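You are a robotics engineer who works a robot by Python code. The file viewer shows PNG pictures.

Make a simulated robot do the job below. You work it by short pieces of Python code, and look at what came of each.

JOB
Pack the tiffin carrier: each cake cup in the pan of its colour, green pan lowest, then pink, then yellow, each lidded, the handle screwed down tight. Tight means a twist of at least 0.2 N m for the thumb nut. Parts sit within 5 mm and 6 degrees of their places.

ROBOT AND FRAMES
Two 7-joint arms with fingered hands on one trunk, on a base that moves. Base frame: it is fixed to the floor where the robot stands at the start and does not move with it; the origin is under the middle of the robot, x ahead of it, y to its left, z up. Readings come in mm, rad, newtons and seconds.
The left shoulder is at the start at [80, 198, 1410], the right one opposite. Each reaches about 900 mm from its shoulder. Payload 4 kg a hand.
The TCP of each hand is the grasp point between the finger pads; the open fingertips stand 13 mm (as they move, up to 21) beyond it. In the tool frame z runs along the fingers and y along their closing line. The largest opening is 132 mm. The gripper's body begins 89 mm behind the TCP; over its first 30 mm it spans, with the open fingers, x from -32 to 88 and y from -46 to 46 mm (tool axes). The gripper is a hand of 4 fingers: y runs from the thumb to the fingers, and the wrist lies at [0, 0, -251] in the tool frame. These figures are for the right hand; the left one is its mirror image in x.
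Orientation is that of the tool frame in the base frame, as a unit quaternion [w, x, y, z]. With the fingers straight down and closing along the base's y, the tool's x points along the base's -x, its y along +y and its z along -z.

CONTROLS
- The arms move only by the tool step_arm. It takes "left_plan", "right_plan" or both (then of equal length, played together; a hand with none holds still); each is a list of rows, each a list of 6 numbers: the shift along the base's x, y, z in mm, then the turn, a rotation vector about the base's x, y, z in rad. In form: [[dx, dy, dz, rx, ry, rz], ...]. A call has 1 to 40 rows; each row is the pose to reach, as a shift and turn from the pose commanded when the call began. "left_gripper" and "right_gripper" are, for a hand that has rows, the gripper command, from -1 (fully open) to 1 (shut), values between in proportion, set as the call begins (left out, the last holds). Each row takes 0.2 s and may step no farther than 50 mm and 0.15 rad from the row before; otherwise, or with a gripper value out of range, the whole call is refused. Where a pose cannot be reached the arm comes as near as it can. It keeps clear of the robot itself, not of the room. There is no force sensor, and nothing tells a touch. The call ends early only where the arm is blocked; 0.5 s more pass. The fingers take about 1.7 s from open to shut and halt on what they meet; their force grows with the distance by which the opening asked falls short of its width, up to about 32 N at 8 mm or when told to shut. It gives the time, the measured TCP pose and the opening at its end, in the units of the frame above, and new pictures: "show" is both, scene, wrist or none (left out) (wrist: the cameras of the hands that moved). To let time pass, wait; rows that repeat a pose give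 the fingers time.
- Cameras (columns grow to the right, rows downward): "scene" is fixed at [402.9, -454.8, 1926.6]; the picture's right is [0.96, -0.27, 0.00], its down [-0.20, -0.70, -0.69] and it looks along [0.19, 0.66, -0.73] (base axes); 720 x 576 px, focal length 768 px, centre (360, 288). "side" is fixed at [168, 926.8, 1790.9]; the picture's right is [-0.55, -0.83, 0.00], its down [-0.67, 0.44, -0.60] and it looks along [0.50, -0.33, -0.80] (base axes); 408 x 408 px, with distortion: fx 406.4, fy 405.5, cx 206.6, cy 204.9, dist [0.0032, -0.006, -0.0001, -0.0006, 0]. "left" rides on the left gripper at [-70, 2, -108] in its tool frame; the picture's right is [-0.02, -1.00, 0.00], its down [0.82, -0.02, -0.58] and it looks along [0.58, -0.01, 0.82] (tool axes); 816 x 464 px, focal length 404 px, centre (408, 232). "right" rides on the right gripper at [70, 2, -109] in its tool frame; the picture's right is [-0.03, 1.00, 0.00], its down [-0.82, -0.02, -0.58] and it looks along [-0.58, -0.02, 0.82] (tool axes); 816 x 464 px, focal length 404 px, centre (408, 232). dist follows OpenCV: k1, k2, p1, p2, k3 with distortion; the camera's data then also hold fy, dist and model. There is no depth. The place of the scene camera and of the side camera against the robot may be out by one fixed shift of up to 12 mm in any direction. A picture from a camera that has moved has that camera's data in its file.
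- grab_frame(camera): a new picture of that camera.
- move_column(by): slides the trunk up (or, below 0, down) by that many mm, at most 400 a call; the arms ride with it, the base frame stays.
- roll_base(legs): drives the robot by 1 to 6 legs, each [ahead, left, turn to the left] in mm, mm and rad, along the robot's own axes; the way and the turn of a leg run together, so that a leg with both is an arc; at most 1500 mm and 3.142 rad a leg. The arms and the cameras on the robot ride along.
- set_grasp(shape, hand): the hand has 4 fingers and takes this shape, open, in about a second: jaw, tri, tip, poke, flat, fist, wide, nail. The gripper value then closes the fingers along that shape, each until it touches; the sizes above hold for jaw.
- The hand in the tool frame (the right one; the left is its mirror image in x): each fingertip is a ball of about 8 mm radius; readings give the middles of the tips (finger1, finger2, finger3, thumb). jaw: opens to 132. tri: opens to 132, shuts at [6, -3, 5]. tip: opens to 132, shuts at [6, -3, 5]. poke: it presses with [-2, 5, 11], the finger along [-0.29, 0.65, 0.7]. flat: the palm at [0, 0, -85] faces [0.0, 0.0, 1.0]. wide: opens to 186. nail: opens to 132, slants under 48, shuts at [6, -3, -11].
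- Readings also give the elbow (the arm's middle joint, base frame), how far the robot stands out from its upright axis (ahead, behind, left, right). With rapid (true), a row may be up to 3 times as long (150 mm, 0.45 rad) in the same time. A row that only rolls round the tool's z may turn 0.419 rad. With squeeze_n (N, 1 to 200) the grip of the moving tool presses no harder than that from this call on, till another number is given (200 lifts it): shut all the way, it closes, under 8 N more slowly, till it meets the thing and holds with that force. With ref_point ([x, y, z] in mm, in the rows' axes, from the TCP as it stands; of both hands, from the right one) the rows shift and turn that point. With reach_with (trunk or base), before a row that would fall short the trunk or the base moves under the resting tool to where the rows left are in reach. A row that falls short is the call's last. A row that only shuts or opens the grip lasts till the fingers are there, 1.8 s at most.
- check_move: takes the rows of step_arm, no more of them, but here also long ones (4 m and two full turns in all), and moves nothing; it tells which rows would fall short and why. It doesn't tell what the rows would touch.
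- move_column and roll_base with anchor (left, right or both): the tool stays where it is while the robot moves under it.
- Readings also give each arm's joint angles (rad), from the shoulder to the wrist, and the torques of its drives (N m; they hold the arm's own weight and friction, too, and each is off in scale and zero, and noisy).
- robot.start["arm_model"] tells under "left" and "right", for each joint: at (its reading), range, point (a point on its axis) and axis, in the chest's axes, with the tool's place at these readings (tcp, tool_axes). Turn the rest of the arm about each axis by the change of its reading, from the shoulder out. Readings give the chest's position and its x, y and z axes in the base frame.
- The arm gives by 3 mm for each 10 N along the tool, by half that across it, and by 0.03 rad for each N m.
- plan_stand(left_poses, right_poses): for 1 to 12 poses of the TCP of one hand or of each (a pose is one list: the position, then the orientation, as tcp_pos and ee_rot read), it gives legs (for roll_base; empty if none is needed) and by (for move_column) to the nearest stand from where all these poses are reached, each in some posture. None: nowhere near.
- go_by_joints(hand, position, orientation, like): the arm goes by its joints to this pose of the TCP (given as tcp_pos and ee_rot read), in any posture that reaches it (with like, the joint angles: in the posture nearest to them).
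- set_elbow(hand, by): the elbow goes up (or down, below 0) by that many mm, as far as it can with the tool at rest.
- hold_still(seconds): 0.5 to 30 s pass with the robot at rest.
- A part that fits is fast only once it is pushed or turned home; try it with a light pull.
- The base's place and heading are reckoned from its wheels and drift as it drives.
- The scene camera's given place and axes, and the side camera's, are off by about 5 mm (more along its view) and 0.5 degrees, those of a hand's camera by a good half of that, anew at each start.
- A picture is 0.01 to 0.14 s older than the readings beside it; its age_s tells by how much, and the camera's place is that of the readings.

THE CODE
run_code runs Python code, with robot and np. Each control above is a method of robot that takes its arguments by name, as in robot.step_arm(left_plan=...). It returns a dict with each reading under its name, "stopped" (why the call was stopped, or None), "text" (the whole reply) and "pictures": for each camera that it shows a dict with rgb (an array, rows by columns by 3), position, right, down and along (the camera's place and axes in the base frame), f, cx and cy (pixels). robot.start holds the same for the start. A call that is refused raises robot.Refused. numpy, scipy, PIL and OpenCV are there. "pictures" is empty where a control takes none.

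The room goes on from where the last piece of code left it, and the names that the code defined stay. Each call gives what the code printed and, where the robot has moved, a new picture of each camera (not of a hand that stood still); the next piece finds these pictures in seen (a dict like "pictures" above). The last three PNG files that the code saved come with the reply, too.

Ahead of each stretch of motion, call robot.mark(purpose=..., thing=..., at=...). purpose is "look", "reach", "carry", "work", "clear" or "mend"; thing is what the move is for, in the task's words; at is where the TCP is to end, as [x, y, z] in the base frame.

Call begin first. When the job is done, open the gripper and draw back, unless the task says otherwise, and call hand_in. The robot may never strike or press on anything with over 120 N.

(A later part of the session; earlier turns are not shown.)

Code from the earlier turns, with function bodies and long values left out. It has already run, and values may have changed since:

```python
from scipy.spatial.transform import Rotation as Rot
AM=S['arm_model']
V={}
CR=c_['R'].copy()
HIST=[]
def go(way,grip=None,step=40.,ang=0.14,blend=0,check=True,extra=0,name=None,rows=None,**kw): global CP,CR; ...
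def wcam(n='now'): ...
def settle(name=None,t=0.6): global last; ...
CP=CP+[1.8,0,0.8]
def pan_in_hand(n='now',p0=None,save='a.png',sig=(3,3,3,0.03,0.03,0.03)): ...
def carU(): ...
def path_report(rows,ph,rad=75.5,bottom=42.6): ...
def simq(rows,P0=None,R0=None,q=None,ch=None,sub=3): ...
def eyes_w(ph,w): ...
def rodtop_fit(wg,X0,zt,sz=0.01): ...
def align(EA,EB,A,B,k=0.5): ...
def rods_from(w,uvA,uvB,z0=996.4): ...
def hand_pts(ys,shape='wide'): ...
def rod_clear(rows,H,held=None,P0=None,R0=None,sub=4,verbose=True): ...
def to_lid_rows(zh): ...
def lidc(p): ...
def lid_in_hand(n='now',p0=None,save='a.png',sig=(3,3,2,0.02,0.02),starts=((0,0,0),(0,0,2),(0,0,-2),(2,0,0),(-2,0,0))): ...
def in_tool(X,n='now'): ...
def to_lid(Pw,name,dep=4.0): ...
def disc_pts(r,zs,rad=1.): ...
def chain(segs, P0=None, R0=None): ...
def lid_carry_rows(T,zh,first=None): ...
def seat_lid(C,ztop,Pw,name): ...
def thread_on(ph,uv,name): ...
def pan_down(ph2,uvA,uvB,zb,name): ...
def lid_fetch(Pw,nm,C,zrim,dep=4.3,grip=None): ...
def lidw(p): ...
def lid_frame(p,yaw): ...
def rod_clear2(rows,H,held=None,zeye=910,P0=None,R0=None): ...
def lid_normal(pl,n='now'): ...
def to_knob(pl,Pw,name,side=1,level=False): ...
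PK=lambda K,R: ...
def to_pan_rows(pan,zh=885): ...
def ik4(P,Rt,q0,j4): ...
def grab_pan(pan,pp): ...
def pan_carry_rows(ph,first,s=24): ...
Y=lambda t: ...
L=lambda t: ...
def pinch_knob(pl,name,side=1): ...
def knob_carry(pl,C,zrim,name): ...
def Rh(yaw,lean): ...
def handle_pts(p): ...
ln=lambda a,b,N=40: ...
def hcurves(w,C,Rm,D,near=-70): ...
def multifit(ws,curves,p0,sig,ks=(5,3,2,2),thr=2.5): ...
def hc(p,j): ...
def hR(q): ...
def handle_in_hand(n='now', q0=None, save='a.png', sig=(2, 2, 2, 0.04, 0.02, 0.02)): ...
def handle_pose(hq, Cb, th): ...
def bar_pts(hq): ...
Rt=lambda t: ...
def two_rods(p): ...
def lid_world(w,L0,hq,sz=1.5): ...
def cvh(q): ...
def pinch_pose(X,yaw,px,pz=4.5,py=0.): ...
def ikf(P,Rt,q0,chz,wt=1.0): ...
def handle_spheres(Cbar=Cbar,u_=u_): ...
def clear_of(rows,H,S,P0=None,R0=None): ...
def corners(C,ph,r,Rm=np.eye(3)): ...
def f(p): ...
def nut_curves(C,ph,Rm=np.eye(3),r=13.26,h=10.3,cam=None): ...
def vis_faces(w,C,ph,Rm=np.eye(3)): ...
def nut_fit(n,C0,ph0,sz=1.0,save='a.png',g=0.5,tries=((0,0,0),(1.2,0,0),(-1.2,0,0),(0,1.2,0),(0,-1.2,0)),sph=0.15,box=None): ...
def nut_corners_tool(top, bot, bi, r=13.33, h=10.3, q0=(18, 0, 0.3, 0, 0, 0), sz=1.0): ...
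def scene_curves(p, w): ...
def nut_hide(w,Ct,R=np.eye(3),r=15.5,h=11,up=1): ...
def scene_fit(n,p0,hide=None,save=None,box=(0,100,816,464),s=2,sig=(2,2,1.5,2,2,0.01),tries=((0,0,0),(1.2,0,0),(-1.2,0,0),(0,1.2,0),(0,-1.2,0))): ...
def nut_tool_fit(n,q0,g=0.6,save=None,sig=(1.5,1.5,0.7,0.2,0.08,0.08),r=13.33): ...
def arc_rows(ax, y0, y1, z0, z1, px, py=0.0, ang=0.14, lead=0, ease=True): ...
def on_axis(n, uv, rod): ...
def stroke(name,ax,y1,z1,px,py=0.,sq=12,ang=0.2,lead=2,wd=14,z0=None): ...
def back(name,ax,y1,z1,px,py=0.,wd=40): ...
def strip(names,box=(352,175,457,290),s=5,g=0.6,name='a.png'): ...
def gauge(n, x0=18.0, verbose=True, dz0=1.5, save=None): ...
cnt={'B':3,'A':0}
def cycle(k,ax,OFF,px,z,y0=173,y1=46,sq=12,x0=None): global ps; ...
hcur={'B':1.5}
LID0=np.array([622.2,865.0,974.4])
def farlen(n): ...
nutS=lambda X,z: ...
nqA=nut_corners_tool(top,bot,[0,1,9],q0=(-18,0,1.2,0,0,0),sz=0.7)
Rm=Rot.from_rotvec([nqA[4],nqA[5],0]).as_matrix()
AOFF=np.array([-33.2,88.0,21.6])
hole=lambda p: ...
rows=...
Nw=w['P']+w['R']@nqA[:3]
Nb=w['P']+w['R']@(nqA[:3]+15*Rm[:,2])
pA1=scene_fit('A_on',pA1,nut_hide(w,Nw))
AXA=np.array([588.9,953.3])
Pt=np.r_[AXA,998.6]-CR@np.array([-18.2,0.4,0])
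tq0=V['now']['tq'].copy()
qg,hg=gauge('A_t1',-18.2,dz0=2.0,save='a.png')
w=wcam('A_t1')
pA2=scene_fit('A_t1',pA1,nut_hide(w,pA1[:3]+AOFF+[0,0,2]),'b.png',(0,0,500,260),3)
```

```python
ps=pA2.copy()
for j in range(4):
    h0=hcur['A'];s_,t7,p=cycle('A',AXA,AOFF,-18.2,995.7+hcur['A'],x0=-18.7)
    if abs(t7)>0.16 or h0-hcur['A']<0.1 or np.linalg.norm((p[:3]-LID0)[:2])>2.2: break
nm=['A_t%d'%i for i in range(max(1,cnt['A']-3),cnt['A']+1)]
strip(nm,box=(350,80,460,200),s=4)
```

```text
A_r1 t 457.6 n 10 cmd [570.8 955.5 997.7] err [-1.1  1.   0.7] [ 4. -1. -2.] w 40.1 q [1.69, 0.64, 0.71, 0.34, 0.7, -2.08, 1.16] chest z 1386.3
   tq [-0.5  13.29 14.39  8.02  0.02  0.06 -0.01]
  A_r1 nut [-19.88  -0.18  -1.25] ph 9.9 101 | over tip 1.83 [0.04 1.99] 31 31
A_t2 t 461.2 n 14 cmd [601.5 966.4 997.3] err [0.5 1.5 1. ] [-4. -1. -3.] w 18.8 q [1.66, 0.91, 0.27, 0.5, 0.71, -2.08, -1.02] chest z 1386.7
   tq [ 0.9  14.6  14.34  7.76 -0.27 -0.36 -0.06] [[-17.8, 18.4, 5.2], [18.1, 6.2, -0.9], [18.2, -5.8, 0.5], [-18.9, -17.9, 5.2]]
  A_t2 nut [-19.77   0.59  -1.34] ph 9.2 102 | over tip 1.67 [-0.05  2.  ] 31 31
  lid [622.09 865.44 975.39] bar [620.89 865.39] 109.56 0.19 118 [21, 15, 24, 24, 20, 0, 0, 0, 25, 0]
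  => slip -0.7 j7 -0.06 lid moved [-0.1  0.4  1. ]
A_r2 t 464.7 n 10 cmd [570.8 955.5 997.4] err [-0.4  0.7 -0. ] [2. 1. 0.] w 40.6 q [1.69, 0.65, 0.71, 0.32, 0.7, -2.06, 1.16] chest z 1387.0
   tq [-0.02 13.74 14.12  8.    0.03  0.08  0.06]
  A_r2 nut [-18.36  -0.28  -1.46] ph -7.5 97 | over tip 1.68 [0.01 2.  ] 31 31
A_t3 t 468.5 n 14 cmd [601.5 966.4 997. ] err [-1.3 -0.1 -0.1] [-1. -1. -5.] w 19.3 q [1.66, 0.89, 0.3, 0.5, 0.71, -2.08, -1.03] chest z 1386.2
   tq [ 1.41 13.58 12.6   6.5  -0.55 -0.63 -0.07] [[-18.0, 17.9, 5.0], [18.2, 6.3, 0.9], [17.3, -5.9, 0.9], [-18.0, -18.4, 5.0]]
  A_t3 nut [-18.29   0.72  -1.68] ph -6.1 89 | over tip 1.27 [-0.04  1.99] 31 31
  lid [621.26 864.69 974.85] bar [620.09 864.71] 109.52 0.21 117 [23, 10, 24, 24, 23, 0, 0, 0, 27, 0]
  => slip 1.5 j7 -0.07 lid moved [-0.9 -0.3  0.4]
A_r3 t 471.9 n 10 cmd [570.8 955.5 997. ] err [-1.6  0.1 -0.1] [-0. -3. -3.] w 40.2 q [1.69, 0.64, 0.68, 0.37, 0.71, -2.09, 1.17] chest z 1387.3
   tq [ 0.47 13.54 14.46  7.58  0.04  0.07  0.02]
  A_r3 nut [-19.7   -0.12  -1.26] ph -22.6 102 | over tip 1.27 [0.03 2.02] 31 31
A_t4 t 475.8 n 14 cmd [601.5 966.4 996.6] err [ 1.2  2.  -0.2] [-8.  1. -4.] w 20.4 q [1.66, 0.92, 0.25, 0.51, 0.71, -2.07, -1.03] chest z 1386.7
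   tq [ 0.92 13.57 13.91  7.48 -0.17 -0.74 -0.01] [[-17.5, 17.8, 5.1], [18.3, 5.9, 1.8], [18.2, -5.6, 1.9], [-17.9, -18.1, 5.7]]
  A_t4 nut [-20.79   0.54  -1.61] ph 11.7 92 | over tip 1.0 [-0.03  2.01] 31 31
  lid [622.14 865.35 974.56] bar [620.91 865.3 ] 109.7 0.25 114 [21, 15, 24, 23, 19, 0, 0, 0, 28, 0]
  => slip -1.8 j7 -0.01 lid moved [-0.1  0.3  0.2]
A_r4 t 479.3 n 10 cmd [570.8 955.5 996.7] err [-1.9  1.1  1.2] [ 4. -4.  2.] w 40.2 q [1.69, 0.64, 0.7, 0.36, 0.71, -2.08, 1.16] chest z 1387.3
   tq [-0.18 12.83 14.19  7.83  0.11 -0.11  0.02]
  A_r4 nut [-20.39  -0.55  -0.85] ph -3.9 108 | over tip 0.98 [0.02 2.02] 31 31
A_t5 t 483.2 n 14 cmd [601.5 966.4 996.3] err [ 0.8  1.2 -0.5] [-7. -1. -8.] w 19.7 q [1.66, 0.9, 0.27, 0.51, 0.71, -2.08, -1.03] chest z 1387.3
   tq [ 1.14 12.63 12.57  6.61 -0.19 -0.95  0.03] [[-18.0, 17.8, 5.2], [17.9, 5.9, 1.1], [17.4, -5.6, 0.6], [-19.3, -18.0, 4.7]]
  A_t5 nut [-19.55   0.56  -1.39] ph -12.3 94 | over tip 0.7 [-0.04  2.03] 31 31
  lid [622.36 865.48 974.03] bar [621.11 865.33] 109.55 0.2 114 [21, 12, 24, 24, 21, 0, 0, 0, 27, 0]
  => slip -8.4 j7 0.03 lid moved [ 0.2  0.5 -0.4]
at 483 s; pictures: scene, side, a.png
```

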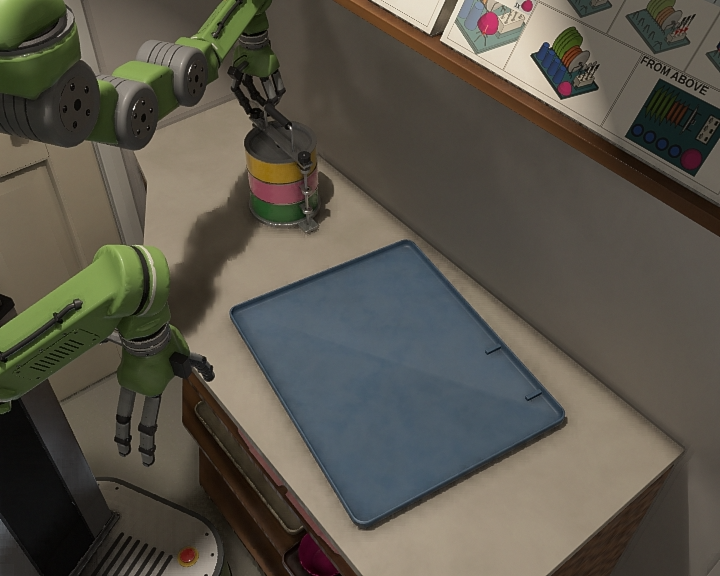

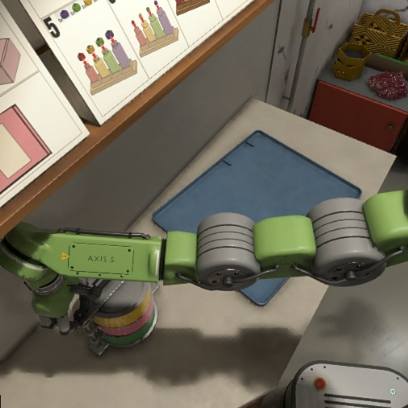

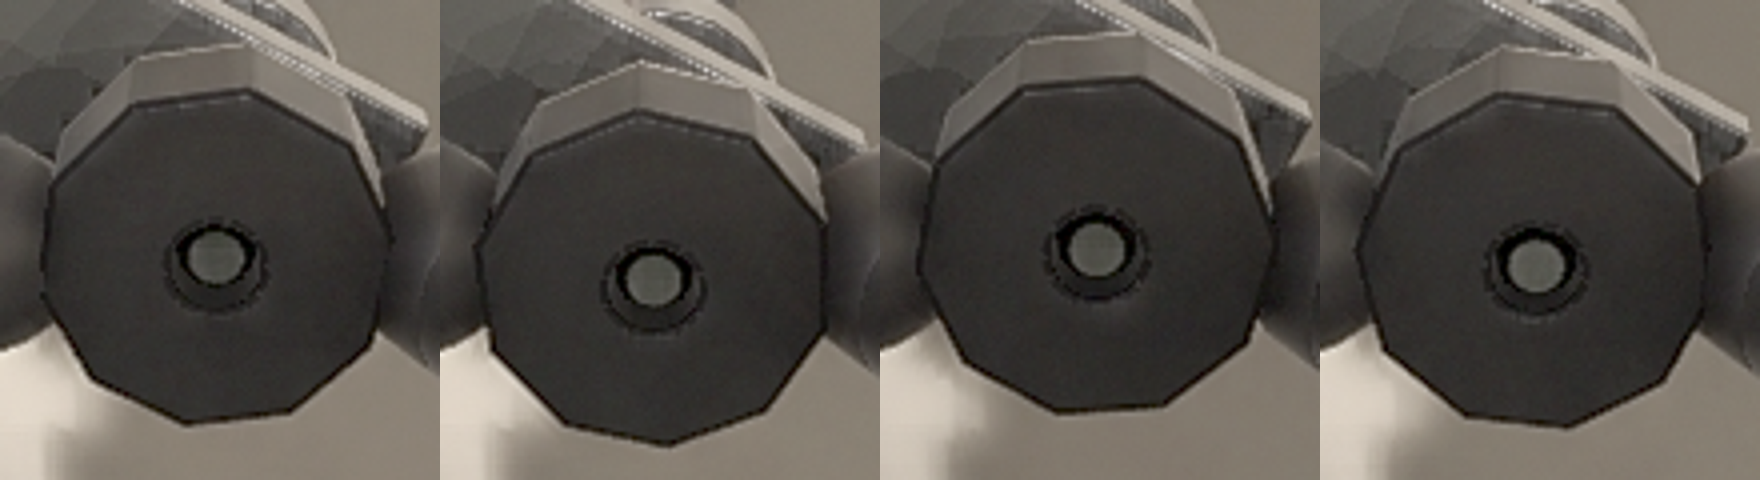

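```python
AXA=AXA+[0.2,-0.6]
for j in range(5):
    h0=hcur['A'];s_,t7,p=cycle('A',AXA,AOFF,-18.2,996.0+hcur['A'],x0=-18.7)
    if abs(t7)>0.16 or h0-hcur['A']<0.1 or np.linalg.norm((p[:3]-LID0)[:2])>2.2: break
nm=['A_t%d'%i for i in range(max(1,cnt['A']-3),cnt['A']+1)]
strip(nm,box=(350,80,460,200),s=4)
```

```text
A_r5 t 486.5 n 10 cmd [571.  954.9 996.7] err [-0.8 -1.2 -0.8] [ 3. -1. -3.] w 41.1 q [1.69, 0.63, 0.71, 0.35, 0.7, -2.08, 1.16] chest z 1387.5
   tq [ 0.39 13.65 13.82  8.33  0.03  0.03  0.03]
  A_r5 nut [-18.62   1.36  -1.53] ph 7.0 102 | over tip 0.6 [-0.    2.02] 31 31
A_t6 t 490.3 n 14 cmd [601.7 965.8 996.4] err [-0.3  0.6  0.4] [ 0. -4. -4.] w 17.9 q [1.66, 0.88, 0.29, 0.52, 0.71, -2.08, -1.02] chest z 1386.9
   tq [ 0.15 14.56 14.2   7.81  0.02 -0.45  0.01] [[-18.4, 17.7, 4.8], [18.1, 5.3, 1.4], [18.1, -6.1, 0.6], [-18.4, -16.5, 5.2]]
  A_t6 nut [-18.73   0.68  -1.37] ph 4.9 102 | over tip 0.27 [-0.03  2.02] 31 31
  lid [622.41 864.74 975.23] bar [621.11 864.67] 109.65 0.19 115 [21, 10, 24, 24, 20, 0, 0, 0, 28, 0]
  => slip -2.1 j7 0.01 lid moved [ 0.2 -0.3  0.8]
A_r6 t 493.7 n 10 cmd [571.  954.9 996.3] err [-0.7  1.  -0.3] [2. 2. 0.] w 40.0 q [1.69, 0.65, 0.68, 0.37, 0.7, -2.08, 1.17] chest z 1387.2
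   tq [ 0.59 13.46 13.98  7.57  0.01  0.   -0.01]
  A_r6 nut [-18.75  -0.53  -1.5 ] ph -11.5 103 | over tip 0.25 [0.02 2.02] 31 31
A_t7 t 497.5 n 14 cmd [601.7 965.8 995.9] err [-1.4  1.3 -1.1] [ 2.  1. -3.] w 19.5 q [1.66, 0.88, 0.28, 0.53, 0.71, -2.09, -1.02] chest z 1386.6
   tq [-0.46 14.95 14.69  8.32  0.18 -0.31 -0.01] [[-18.2, 17.9, 5.4], [17.9, 6.1, 0.3], [18.4, -5.3, 0.7], [-17.6, -17.6, 5.8]]
  A_t7 nut [-17.82   0.4   -1.76] ph -11.6 83 | over tip -0.2 [-0.04  2.01] 31 31
  lid [621.46 866.13 974.59] bar [620.24 866.13] 109.57 0.22 111 [19, 9, 23, 24, 21, 0, 0, 0, 26, 0]
  => slip -0.0 j7 -0.01 lid moved [-0.7  1.1  0.2]
A_r7 t 501.0 n 10 cmd [571.  954.9 995.8] err [-1.4 -0.2 -1.7] [ 3. -3. -1.] w 39.7 q [1.69, 0.64, 0.68, 0.38, 0.71, -2.09, 1.17] chest z 1386.7
   tq [ 0.29 13.8  14.37  7.79  0.04  0.1  -0.01]
  A_r7 nut [-18.15   1.05  -1.97] ph 7.3 88 | over tip -0.22 [-0.01  2.03] 31 31
A_t8 t 504.9 n 14 cmd [601.7 965.8 995.4] err [-0.8  2.1 -0.7] [-0.  2. -6.] w 18.0 q [1.66, 0.91, 0.25, 0.52, 0.7, -2.07, -1.03] chest z 1385.9
   tq [-0.04 17.17 16.4  10.19  0.06  0.82 -0.04] [[-17.8, 17.5, 5.6], [17.9, 6.4, 0.0], [18.6, -7.0, 1.4], [-18.8, -17.7, 5.4]]
  A_t8 nut [-19.09   0.79  -1.71] ph 9.9 82 | over tip -0.61 [-0.06  2.  ] 31 31
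  lid [621.5  865.56 974.68] bar [620.36 865.51] 109.63 0.21 116 [20, 10, 24, 24, 21, 0, 0, 0, 28, 0]
  => slip 2.5 j7 -0.04 lid moved [-0.7  0.6  0.3]
A_r8 t 508.4 n 10 cmd [571.  954.9 995.4] err [-1.   0.7  0.8] [4. 1. 0.] w 41.1 q [1.69, 0.65, 0.66, 0.4, 0.72, -2.1, 1.18] chest z 1387.9
   tq [ 0.26 13.66 13.95  7.57  0.07 -0.06 -0.04]
  A_r8 nut [-18.63   0.1   -1.16] ph -6.7 106 | over tip -0.48 [0.01 2.03] 31 31
A_t9 t 512.3 n 14 cmd [601.7 965.8 995. ] err [-0.3  1.6 -0.4] [-8. -3. -3.] w 20.4 q [1.66, 0.91, 0.24, 0.53, 0.71, -2.08, -1.02] chest z 1387.9
   tq [ 0.92 14.4  13.92  7.57 -0.15 -0.19 -0.02] [[-17.6, 17.8, 5.1], [17.9, 6.2, 1.0], [18.0, -6.3, 0.9], [-18.8, -19.2, 5.2]]
  A_t9 nut [-18.73   0.26  -1.5 ] ph -2.9 95 | over tip -0.89 [-0.03  2.  ] 30 30
  lid [622.11 865.81 974.66] bar [620.96 865.73] 109.73 0.19 117 [21, 12, 24, 23, 21, 0, 0, 0, 29, 0]
  => slip 3.8 j7 -0.02 lid moved [-0.1  0.8  0.3]
A_r9 t 515.5 n 10 cmd [571.  954.9 995.1] err [-0.3  0.2 -1.9] [ 3. -3. -2.] w 40.9 q [1.69, 0.64, 0.67, 0.39, 0.71, -2.09, 1.17] chest z 1387.9
   tq [-0.68 13.2  14.47  7.54  0.17 -0.06  0.06]
  A_r9 nut [-18.34   0.19  -1.69] ph 17.2 75 | over tip -1.16 [-0.03  2.07] 31 31
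A_t10 t 519.3 n 14 cmd [601.7 965.8 994.8] err [-0.1  0.7 -1.5] [-4.  5. -2.] w 20.8 q [1.66, 0.92, 0.24, 0.52, 0.7, -2.07, -1.02] chest z 1387.9
   tq [ 0.7  16.01 15.9   9.66 -0.12  0.18 -0.03] [[-18.4, 18.2, 3.7], [18.0, 5.3, 0.0], [18.1, -7.0, 1.3], [-18.9, -18.2, 5.1]]
  A_t10 nut [-18.77   0.22  -1.54] ph 7.8 72 | over tip -1.28 [-0.11  2.01] 25 25
  lid [622.02 864.67 973.77] bar [620.43 864.8 ] 109.24 0.36 76 [20, 9, 18, 11, 20, 0, 0, 0, 28, 0]
  => slip -9.4 j7 -0.03 lid moved [-0.2 -0.3 -0.6]
at 519 s; pictures: scene, side, a.png
```

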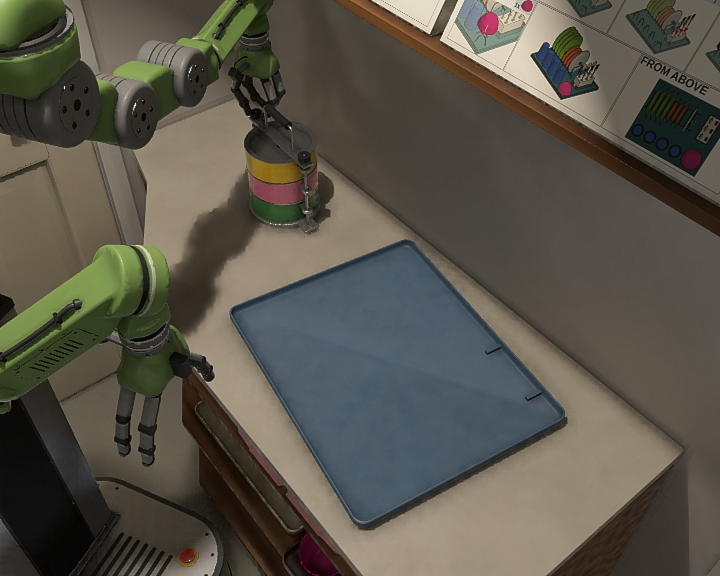

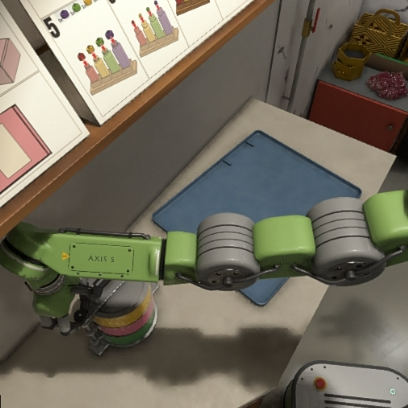

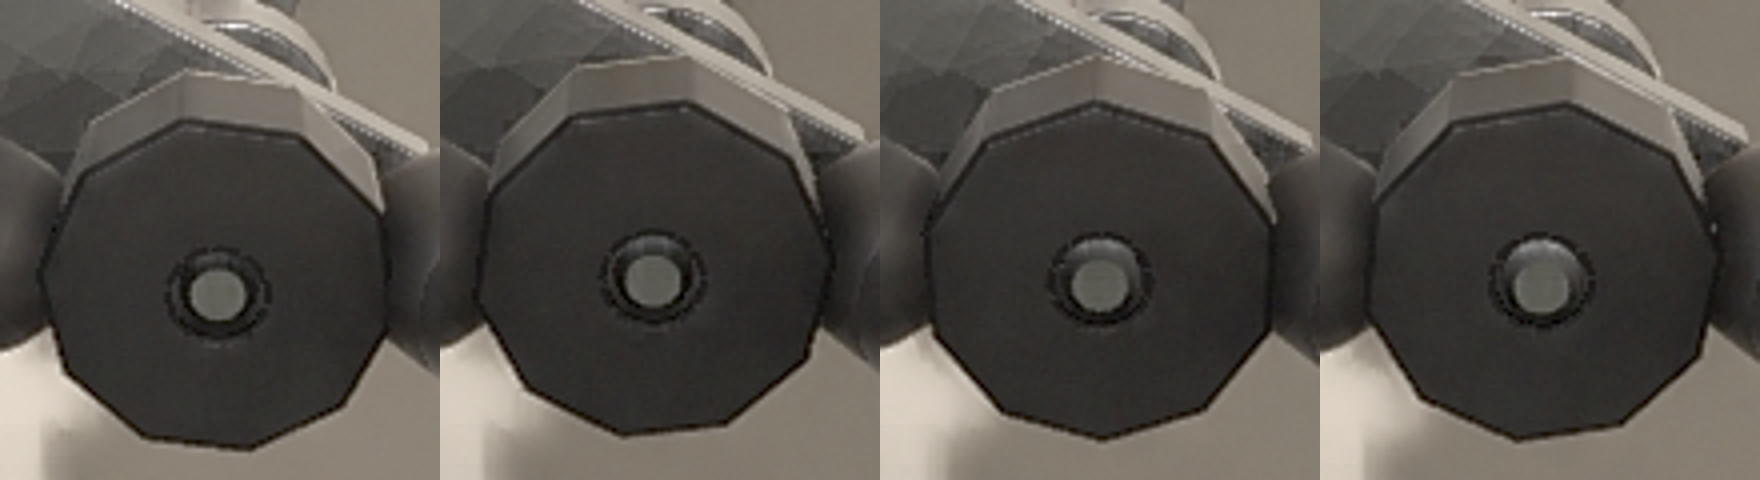

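```python
def feel(k,ax,OFF,px,z,x0,ys=(173,141,109,78,46),sq=14,lim=0.15,do_back=True,lead=3):
    global ps
    cnt[k]+=1;i=cnt[k];nb='%s_r%d'%(k,i-1)
    if do_back: back(nb,ax,ys[0],z,px)
    qb,hb=gauge(nb,x0,dz0=hcur[k]);ph=qb[3];out=[nb]
    for j,y in enumerate(ys[1:]):
        nt='%s_t%d_%d'%(k,i,j);stroke(nt,ax,y,z-0.09*(j+1),px,sq=sq,ang=0.15,lead=lead if j==0 else 0);out.append(nt)
        qt,ht=gauge(nt,x0,dz0=hcur[k]-0.1*(j+1))
        slip=(np.degrees(qt[3]-ph)+18)%36-18;ph=qt[3];t7=V[nt]['tq'][6];print('  => yaw',y,'slip',round(slip,1),'j7',t7)
        if abs(t7)>lim or (j>0 and abs(slip)>5): break
    hcur[k]=ht;return out
nm=feel('A',AXA,AOFF,-18.2,995.4,-18.7)
strip(nm,box=(350,80,460,200),s=3)
```

```text
A_r10 t 522.6 n 10 cmd [571.  954.9 995.4] err [1.1 0.6 0.4] [ 6. -3. -1.] w 40.6 q [1.69, 0.65, 0.66, 0.4, 0.71, -2.1, 1.18] chest z 1387.9
   tq [-0.14 13.73 13.98  7.63  0.01  0.07 -0.03]
  A_r10 nut [-17.42  -0.13  -0.93] ph -9.1 102 | over tip -1.21 [0.01 2.02] 31 31
A_t11_0 t 525.3 n 8 cmd [575.  964.2 995.3] err [-0.3 -0.3  0.3] [ 1. -1. -4.] w 18.9 q [1.69, 0.73, 0.53, 0.44, 0.72, -2.1, 0.61] chest z 1387.5
   tq [ 1.62 15.65 13.87  8.27 -0.18  0.13  0.03] [[-17.6, 17.7, 4.2], [18.2, 6.2, 0.9], [18.2, -5.3, -0.1], [-17.7, -17.2, 5.4]]
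  A_t11_0 nut [-17.77   0.26  -0.9 ] ph -11.7 88 | over tip -1.35 [0.03 2.03] 31 31
  => yaw 141 slip -2.6 j7 0.03
A_t11_1 t 526.8 n 5 cmd [583.2 969.9 995.2] err [-0.9  0.5 -0.1] [-0.  2. -1.] w 18.0 q [1.69, 0.81, 0.42, 0.47, 0.71, -2.08, 0.05] chest z 1387.5
   tq [ 1.46 13.81 13.65  7.77 -0.22 -0.42 -0.1 ] [[-18.2, 18.0, 5.1], [18.5, 6.0, -0.5], [18.2, -5.3, -0.1], [-17.7, -17.2, 5.4]]
  A_t11_1 nut [-17.67   1.03  -1.07] ph -10.8 89 | over tip -1.39 [-0.02  1.96] 29 29
  => yaw 109 slip 0.9 j7 -0.1
A_t11_2 t 528.1 n 5 cmd [592.9 970.5 995.1] err [-1.5  0.   0. ] [-2. -1. -3.] w 18.0 q [1.68, 0.87, 0.32, 0.5, 0.71, -2.08, -0.48] chest z 1387.5
   tq [ 0.33 14.32 13.73  7.83  0.   -0.13 -0.02] [[-18.2, 18.0, 5.1], [18.5, 6.0, -0.5], [18.2, -5.3, -0.1], [-17.7, -17.2, 5.4]]
  A_t11_2 nut [-17.78   0.92  -1.23] ph -12.6 91 | over tip -1.51 [-0.02  1.98] 30 31
  => yaw 78 slip -1.8 j7 -0.02
A_t11_3 t 530.0 n 5 cmd [601.7 965.8 995. ] err [-1.3  0.6  0.5] [-7. -2. -3.] w 17.9 q [1.66, 0.89, 0.26, 0.54, 0.72, -2.1, -1.01] chest z 1387.3
   tq [-1.77 15.67 15.57  9.45  0.45  0.04  0.  ] [[-18.2, 18.0, 5.1], [18.5, 6.0, -0.5], [18.2, -5.3, -0.1], [-17.7, -17.2, 5.4]]
  A_t11_3 nut [-17.63   0.55  -0.6 ] ph -13.2 92 | over tip -1.41 [-0.    2.01] 30 30
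  => yaw 46 slip -0.6 j7 0.0
at 530 s; pictures: scene, side, a.png
```

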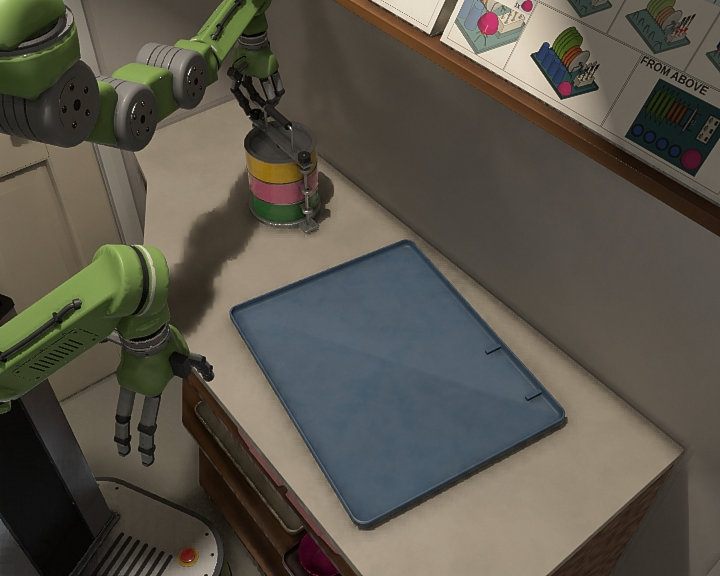

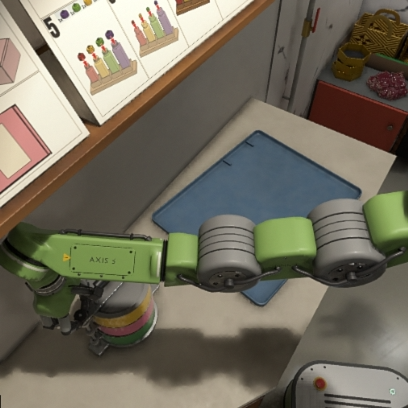

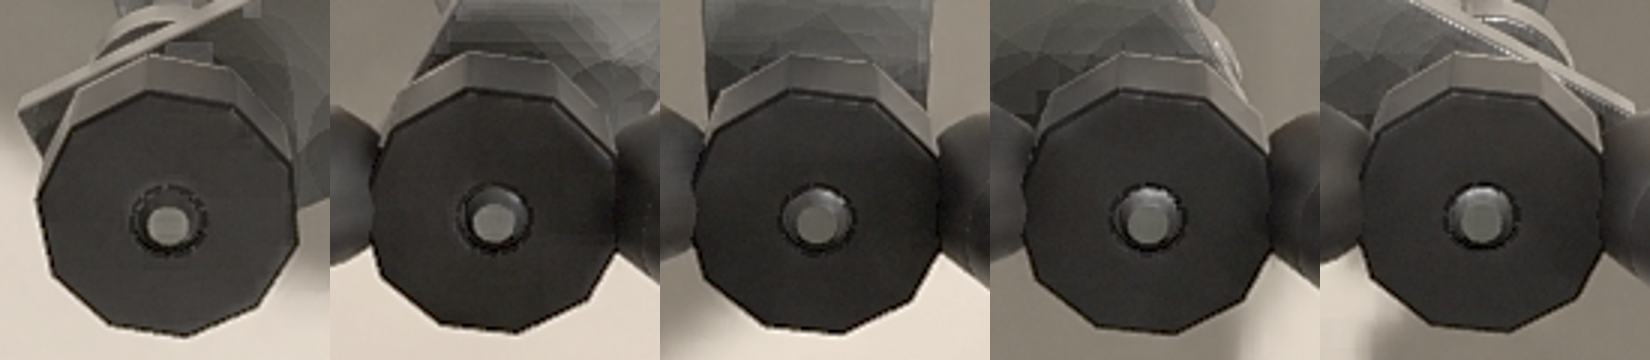

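```python
nm=feel('A',AXA,AOFF,-18.2,995.0,-18.2)
strip(nm,box=(350,80,460,200),s=3)
w=wcam(nm[-1]);p=scene_fit(nm[-1],ps,nut_hide(w,ps[:3]+AOFF))
```

```text
A_r11 t 534.0 n 10 cmd [571.  954.9 995. ] err [-0.3  0.5 -0.3] [-3. -1. -4.] w 39.7 q [1.69, 0.65, 0.66, 0.4, 0.72, -2.1, 1.18] chest z 1387.3
   tq [ 0.31 13.82 14.23  8.22  0.04  0.12 -0.01]
  A_r11 nut [-18.9    1.04  -1.37] ph 5.6 98 | over tip -1.56 [0.03 2.04] 30 31
A_t12_0 t 537.0 n 8 cmd [575.  964.2 994.9] err [-1.3  0.4 -0.1] [ 0. -0.  3.] w 18.3 q [1.7, 0.72, 0.54, 0.44, 0.72, -2.1, 0.62] chest z 1388.4
   tq [-0.42 14.75 15.43  9.01  0.24  0.05 -0.06] [[-17.1, 18.3, 4.7], [18.2, 5.6, 0.5], [18.6, -5.7, 0.5], [-19.4, -17.4, 5.7]]
  A_t12_0 nut [-19.04   0.83  -1.38] ph 3.6 96 | over tip -1.75 [0.05 2.02] 28 28
  => yaw 141 slip -2.0 j7 -0.06
A_t12_1 t 538.4 n 5 cmd [583.2 969.9 994.8] err [-1.3  1.5 -0.7] [ 2. -3. -3.] w 18.1 q [1.69, 0.8, 0.42, 0.48, 0.71, -2.08, 0.05] chest z 1388.4
   tq [ 0.05 15.02 14.67  8.28  0.29 -0.36 -0.11] [[-17.1, 18.3, 4.7], [18.2, 5.6, 0.5], [18.6, -5.7, 0.5], [-19.4, -17.4, 5.7]]
  A_t12_1 nut [-18.83   0.59  -1.18] ph 5.0 94 | over tip -1.85 [0.02 1.97] 30 31
  => yaw 109 slip 1.4 j7 -0.11
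A_t12_2 t 540.2 n 5 cmd [592.9 970.5 994.7] err [-1.2  1.2 -0.2] [ 1.  1. -0.] w 18.1 q [1.68, 0.88, 0.31, 0.5, 0.7, -2.07, -0.48] chest z 1388.4
   tq [-0.16 16.17 16.52 10.11  0.08  0.04 -0.06] [[-17.1, 18.3, 4.7], [18.2, 5.6, 0.5], [18.6, -5.7, 0.5], [-19.3, -17.6, 4.8]]
  A_t12_2 nut [-19.33   0.57  -1.4 ] ph 3.4 99 | over tip -1.9 [-0.03  1.99] 29 31
  => yaw 78 slip -1.6 j7 -0.06
A_t12_3 t 541.7 n 5 cmd [601.7 965.8 994.6] err [-1.2  1.3  0.5] [-5. -1. -1.] w 18.0 q [1.66, 0.91, 0.25, 0.53, 0.71, -2.08, -1.02] chest z 1386.2
   tq [ 0.36 16.54 16.4   9.92 -0.11 -0.24 -0.04] [[-17.1, 18.3, 4.7], [18.2, 5.6, 0.5], [18.6, -5.7, 0.5], [-17.5, -16.7, 4.4]]
  A_t12_3 nut [-19.18   0.82  -1.12] ph 3.7 106 | over tip -1.96 [-0.01  1.98] 30 30
  => yaw 46 slip 0.3 j7 -0.04
  lid [620.32 864.4  975.64] bar [619.11 863.88] 109.58 0.23 109 [22, 13, 24, 24, 22, 0, 0, 0, 23, 0]
at 542 s; pictures: scene, side, a.png
```

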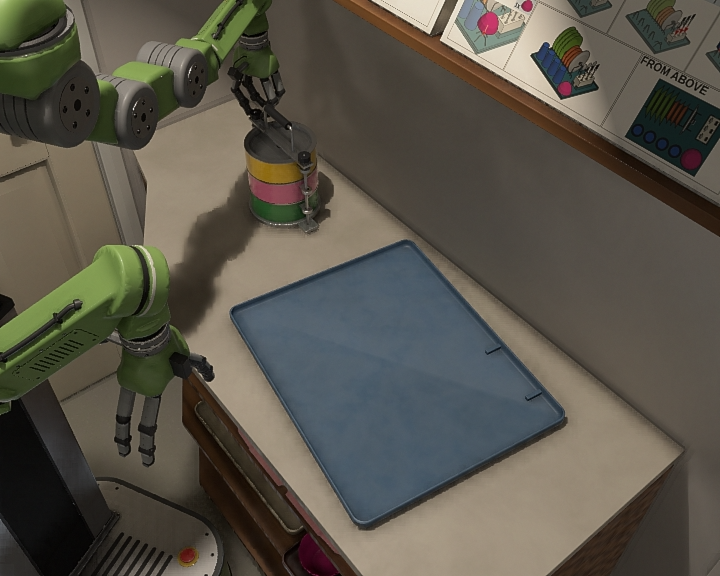

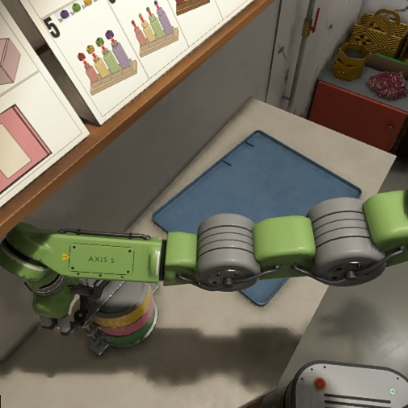

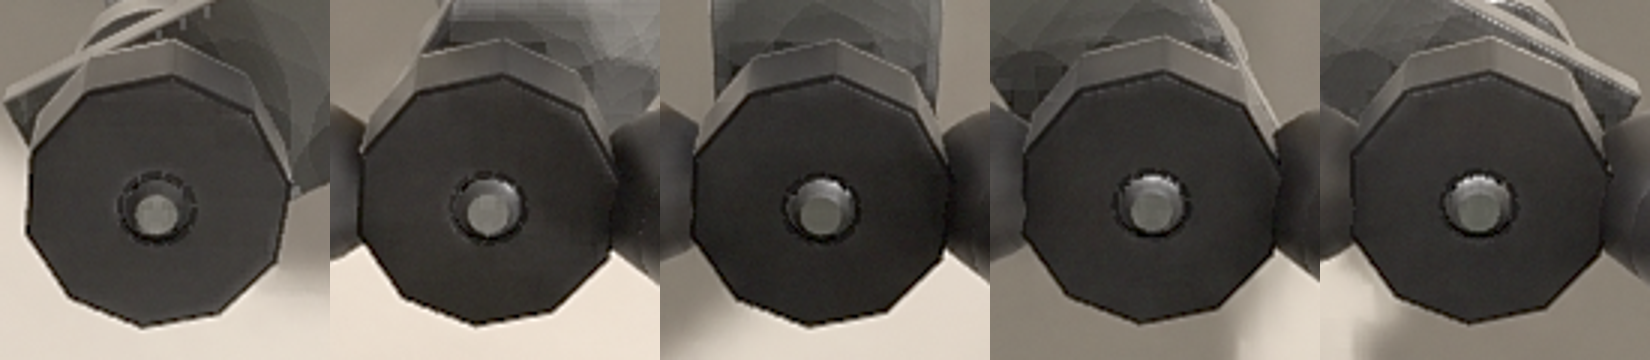

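```python
AXA=AXA+[-0.2,0]
nm=feel('A',AXA,AOFF,-18.2,994.6,-18.6)
strip(nm,box=(350,80,460,200),s=3)
w=wcam(nm[-1]);p=scene_fit(nm[-1],ps,nut_hide(w,ps[:3]+AOFF))
```

```text
A_r12 t 545.7 n 10 cmd [570.8 954.9 994.6] err [-1.2  1.4 -0.4] [ 0. -1. -5.] w 39.6 q [1.69, 0.65, 0.63, 0.44, 0.73, -2.12, 1.18] chest z 1387.4
   tq [ 0.15 13.74 14.18  7.96  0.06  0.06 -0.01]
  A_r12 nut [-20.06  -0.06  -1.59] ph 21.2 98 | over tip -2.11 [0.04 2.07] 31 31
A_t13_0 t 548.4 n 8 cmd [574.8 964.2 994.5] err [-1.6  1.2 -0.4] [-1.  2. -5.] w 20.0 q [1.7, 0.74, 0.5, 0.47, 0.72, -2.11, 0.61] chest z 1387.4
   tq [ 0.53 13.99 14.77  8.25  0.01 -0.24 -0.04] [[-17.7, 17.7, 3.6], [18.4, 5.3, 0.6], [17.5, -7.5, 1.2], [-18.8, -17.3, 5.4]]
  A_t13_0 nut [-19.56   0.13  -1.3 ] ph -5.8 92 | over tip -1.96 [0.07 2.01] 27 27
  => yaw 141 slip 8.9 j7 -0.04
A_t13_1 t 549.8 n 5 cmd [583.  969.9 994.4] err [-1.6  1.6 -0.6] [-1. -1. -3.] w 17.1 q [1.69, 0.82, 0.38, 0.5, 0.72, -2.09, 0.05] chest z 1387.4
   tq [-0.03 13.82 14.27  7.96  0.08  0.02 -0.08] [[-18.3, 17.4, 5.5], [18.0, 4.7, 0.7], [17.7, -6.3, 1.0], [-19.2, -16.5, 5.5]]
  A_t13_1 nut [-19.51   1.    -1.05] ph -7.0 95 | over tip -2.03 [0.   1.95] 29 30
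  => yaw 109 slip -1.1 j7 -0.08
A_t13_2 t 551.3 n 5 cmd [592.7 970.5 994.3] err [-1.1  1.  -0.4] [ 2. -2. -1.] w 17.1 q [1.68, 0.88, 0.29, 0.52, 0.71, -2.08, -0.48] chest z 1388.2
   tq [-0.67 13.68 13.05  7.36  0.17 -0.21 -0.06] [[-18.3, 17.4, 5.5], [18.0, 4.7, 0.7], [17.7, -6.3, 1.0], [-19.2, -16.5, 5.5]]
  A_t13_2 nut [-19.12   0.71  -1.39] ph -7.5 99 | over tip -2.05 [0.01 1.99] 30 31
  => yaw 78 slip -0.5 j7 -0.06
A_t13_3 t 552.8 n 5 cmd [601.5 965.8 994.2] err [-0.1  1.3  0. ] [-1.  3.  1.] w 17.2 q [1.66, 0.91, 0.23, 0.55, 0.71, -2.09, -1.01] chest z 1388.2
   tq [ 0.36 13.59 13.31  7.23  0.12 -0.6  -0.14] [[-18.3, 17.4, 5.5], [18.0, 4.7, 0.7], [17.7, -6.3, 1.0], [-19.2, -16.5, 5.5]]
  A_t13_3 nut [-19.04   0.68  -1.43] ph -8.6 104 | over tip -2.15 [-0.04  1.96] 31 31
  => yaw 46 slip -1.2 j7 -0.14
  lid [621.03 864.39 975.1 ] bar [619.84 864.08] 109.82 0.21 110 [22, 16, 24, 23, 23, 0, 0, 0, 26, 0]
at 553 s; pictures: scene, side, a.png
```

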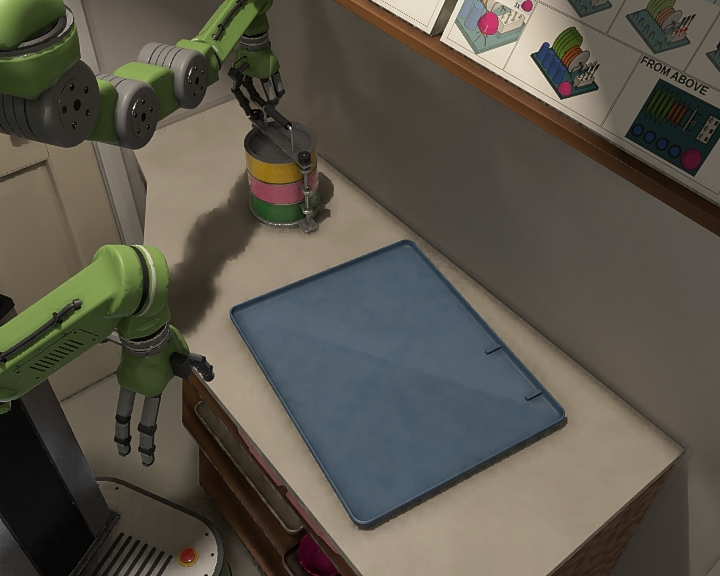

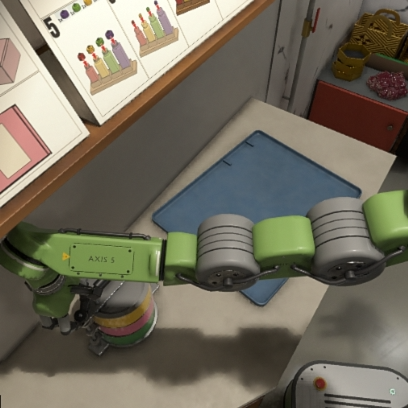

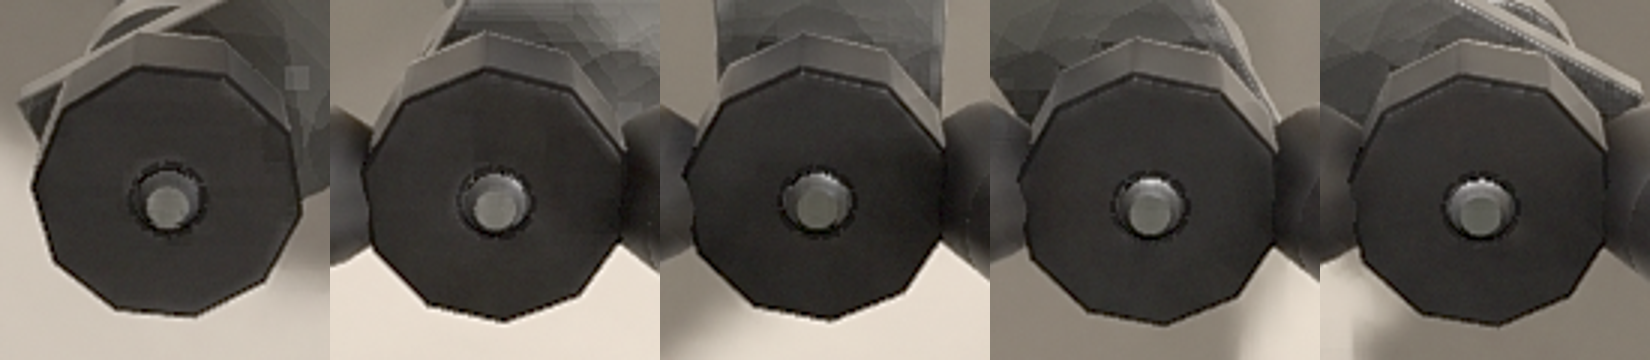

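```python
AXA=AXA+[-0.2,-0.3]
nm=feel('A',AXA,AOFF,-18.2,994.4,-18.8)
strip(nm,box=(350,80,460,200),s=3)
w=wcam(nm[-1]);p=scene_fit(nm[-1],ps,nut_hide(w,ps[:3]+AOFF))
```

```text
A_r13 t 556.3 n 10 cmd [570.6 954.6 994.4] err [-1.5  0.4 -0.1] [ 3. -1.  1.] w 39.4 q [1.69, 0.65, 0.65, 0.42, 0.72, -2.1, 1.18] chest z 1387.7
   tq [ 0.17 13.46 14.12  7.81  0.08  0.   -0.03]
  A_r13 nut [-19.6   -0.33  -0.99] ph 9.8 98 | over tip -2.1 [0.01 2.07] 31 31
A_t14_0 t 559.0 n 8 cmd [574.6 963.9 994.3] err [-1.2  1.9 -0.8] [ 5.  1. -4.] w 19.2 q [1.7, 0.73, 0.52, 0.46, 0.71, -2.09, 0.61] chest z 1386.5
   tq [-1.73 14.22 13.92  7.77  0.52  0.65 -0.13] [[-17.8, 17.9, 4.2], [17.7, 6.5, 0.7], [18.3, -6.3, 1.7], [-18.2, -18.2, 4.7]]
  A_t14_0 nut [-20.3    0.05  -1.21] ph -20.4 86 | over tip -2.08 [0.07 2.01] 29 30
  => yaw 141 slip 5.8 j7 -0.13
A_t14_1 t 560.4 n 5 cmd [582.8 969.6 994.2] err [-1.3  2.9  0.3] [ 4. -6.  3.] w 18.9 q [1.69, 0.81, 0.4, 0.48, 0.71, -2.08, 0.05] chest z 1386.6
   tq [-1.59 14.35 13.56  7.24  0.44 -0.31 -0.19] [[-17.7, 18.5, 5.2], [17.7, 6.5, 0.7], [17.7, -4.6, 1.2], [-19.6, -16.4, 4.5]]
  A_t14_1 nut [-20.45   0.83  -1.12] ph 7.8 87 | over tip -2.24 [0.   1.99] 30 31
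  => yaw 109 slip -7.8 j7 -0.19
  lid [621.16 865.7  973.1 ] bar [619.46 865.36] 109.88 0.32 55 [31, 18, 0, 0, 11, 0, 0, 0, 10, 0]
at 560 s; pictures: scene, left, side, a.png
```

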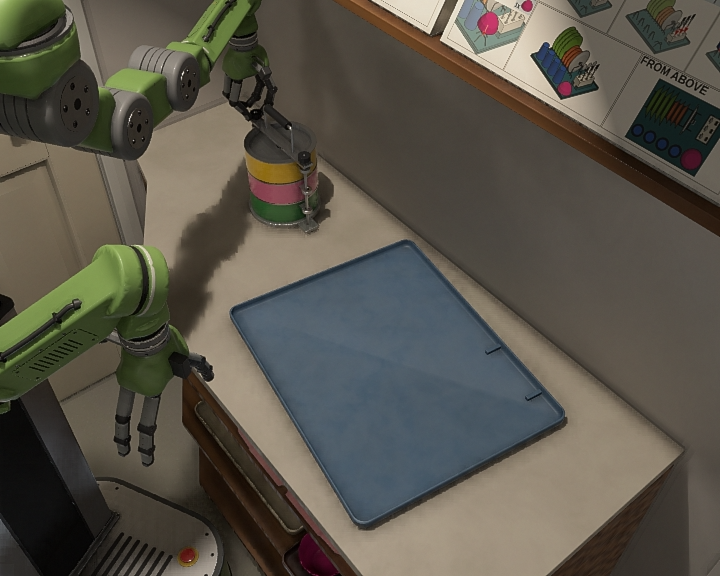

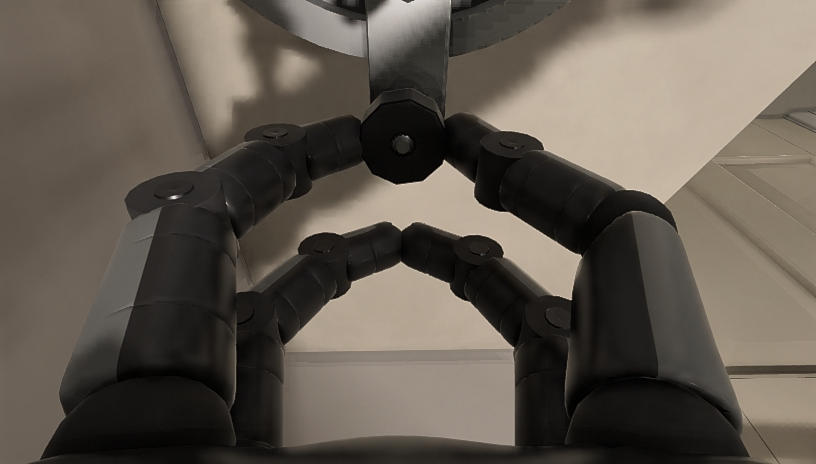

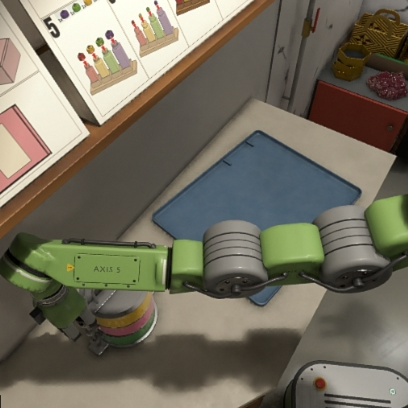

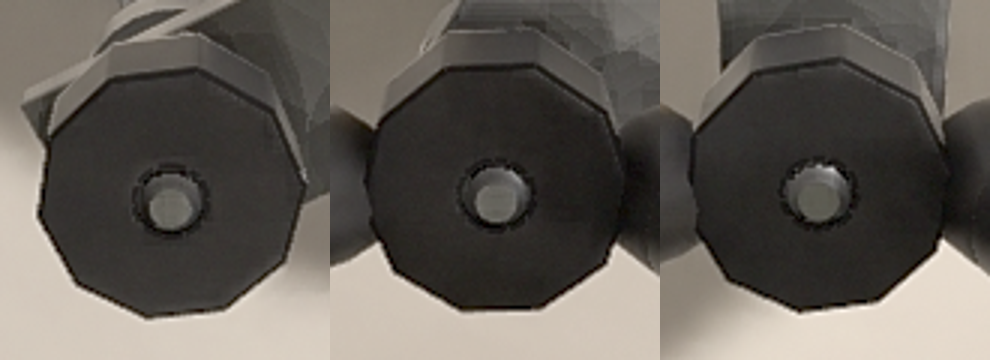

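```python
def jac(q):
    m=AM['left'];R=np.eye(3);t=np.zeros(3);o=[]
    for i in range(7):
        p=np.array(m['point'][i]);a=np.array(m['axis'][i]);a=a/np.linalg.norm(a);o.append((R@p+t,R@a))
        Ri=Rot.from_rotvec(a*(q[i]-m['at'][i])).as_matrix();t=R@(p-Ri@p)+t;R=R@Ri
    return o,R@np.array(m['tcp'])+t,R@np.array(m['tool_axes']).T
free=[n for n in V if n[:3] in('A_r','B_r')];T0=np.array([V[n]['tq'] for n in free]);print('free mean',T0.mean(0),'sd',T0.std(0))
def twist(n,px,verbose=True):
    # wrench that the hand puts on the nut; joints 1,5,6,7 carry almost no weight with the hand upright
    J,P,R=jac(V[n]['q']);X=P+R@np.array([px,0,5.]);idx=[0,4,5,6];sd=np.array([0.3,0.07,0.09,0.032]);tau=(V[n]['tq']-T0.mean(0))[idx]
    A=np.array([np.r_[np.cross(J[i][1],(X-J[i][0])/1000),J[i][1]] for i in idx])@np.kron(np.eye(2),R)
    pri=np.diag(1/np.array([30,30,3,0.06,0.04,5.]));H=np.r_[A/sd[:,None],pri];W=np.linalg.lstsq(H,np.r_[tau/sd,np.zeros(6)],rcond=None)[0]
    if verbose: print(' ',n,'j7',V[n]['tq'][6],'force (tool)',np.round(W[:2],1),'twist',round(W[5],3))
    return W[5],W[:2]
for n in HIST:
    if n.startswith('A_t'): twist(n,-18.2)
for n in HIST:
    if n.startswith('B_t'): twist(n,18.1)
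```

```text
free mean [ 0.02 12.34 14.31  7.99  0.05  0.03 -0.  ] sd [0.32 1.38 0.28 0.35 0.05 0.06 0.03]
  A_t1 j7 -0.07 force (tool) [-1.9  0.1] twist 0.071
  A_t2 j7 -0.06 force (tool) [-1.2 -1.2] twist 0.037
  A_t3 j7 -0.07 force (tool) [-2.1 -2.1] twist 0.032
  A_t4 j7 -0.01 force (tool) [-3.8 -0.5] twist -0.001
  A_t5 j7 0.03 force (tool) [-5.1 -0.4] twist -0.041
  A_t6 j7 0.01 force (tool) [-2.8  0.3] twist -0.005
  A_t7 j7 -0.01 force (tool) [-2.4  1. ] twist 0.028
  A_t8 j7 -0.04 force (tool) [ 4.7 -0.7] twist 0.027
  A_t9 j7 -0.02 force (tool) [-0.6 -0.9] twist 0.0
  A_t10 j7 -0.03 force (tool) [ 1.4 -1.1] twist 0.008
  A_t11_0 j7 0.03 force (tool) [1.7 1.3] twist -0.011
  A_t11_1 j7 -0.1 force (tool) [ 0.6 -1.9] twist 0.06
  A_t11_2 j7 -0.02 force (tool) [-0.5 -0.6] twist 0.008
  A_t11_3 j7 0.0 force (tool) [-1.2  2.3] twist 0.045
  A_t12_0 j7 -0.06 force (tool) [-0.7 -0.3] twist 0.054
  A_t12_1 j7 -0.11 force (tool) [-2.  -1.7] twist 0.074
  A_t12_2 j7 -0.06 force (tool) [0.  0.2] twist 0.063
  A_t12_3 j7 -0.04 force (tool) [-1.1 -0.5] twist 0.031
  A_t13_0 j7 -0.04 force (tool) [ 0.3 -1.3] twist 0.014
  A_t13_1 j7 -0.08 force (tool) [0.  0.1] twist 0.081
  A_t13_2 j7 -0.06 force (tool) [-1.9 -0.1] twist 0.06
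  A_t13_3 j7 -0.14 force (tool) [-3.4  0.4] twist 0.143
  A_t14_0 j7 -0.13 force (tool) [-1.9  2.6] twist 0.179
  A_t14_1 j7 -0.19 force (tool) [-3.2 -1.2] twist 0.171
  B_t1 j7 0.07 force (tool) [-1.1 -0.9] twist -0.055
  B_t2 j7 -0.05 force (tool) [-2.1  0.1] twist 0.048
  B_t3 j7 -0.06 force (tool) [-2.3  0.4] twist 0.054
  B_t4 j7 0.02 force (tool) [-2.2 -0.6] twist -0.009
  B_t5 j7 0.03 force (tool) [-2.2 -1. ] twist -0.011
  B_t6 j7 0.0 force (tool) [ 3.8 -1.1] twist 0.02
  B_t7 j7 -0.09 force (tool) [-1.5  1.4] twist 0.066
  B_t8 j7 0.07 force (tool) [-2.  0.] twist -0.071
  B_t9 j7 -0.01 force (tool) [-4.9 -0.3] twist 0.015
  B_t10 j7 -0.07 force (tool) [-1.7 -0.5] twist 0.078
  B_t11 j7 -0.03 force (tool) [-0.3  0.4] twist 0.024
at 560 s; pictures: none, as the robot has not moved
```

```python
back('A_r14',AXA,172,994.4,-18.2);qb,hb=gauge('A_r14',-19,dz0=-2.2)
w=wcam('A_r14');pb=scene_fit('A_r14',ps,nut_hide(w,ps[:3]+AOFF),'b.png',(320,0,816,230),3)
print('nut world',w['P']+w['R']@(qb[:3]+(0-qb[2])*np.array([0.47,0,1])))
strip(['A_r13','A_r14'],box=(350,80,460,200),s=5)
```

```text
A_r14 t 563.1 n 6 cmd [570.7 954.9 994.4] err [ 0.3  0.1 -1.1] [5. 2. 0.] w 40.3 q [1.69, 0.64, 0.64, 0.43, 0.72, -2.11, 1.17] chest z 1386.7
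   tq [ 0.29 12.99 14.57  7.62  0.13  0.16  0.  ]
  A_r14 nut [-18.61   0.94  -1.53] ph -0.8 99 | over tip -2.14 [-0.01  2.02] 30 31
  lid [621.62 865.01 973.92] bar [620.4  864.52] 110.08 0.21 122 [26, 28, 24, 24, 25, 0, 0, 0, 23, 0]
nut world [588.86 953.47 993.28]
at 563 s; pictures: scene, left, side, b.png, a.png
```

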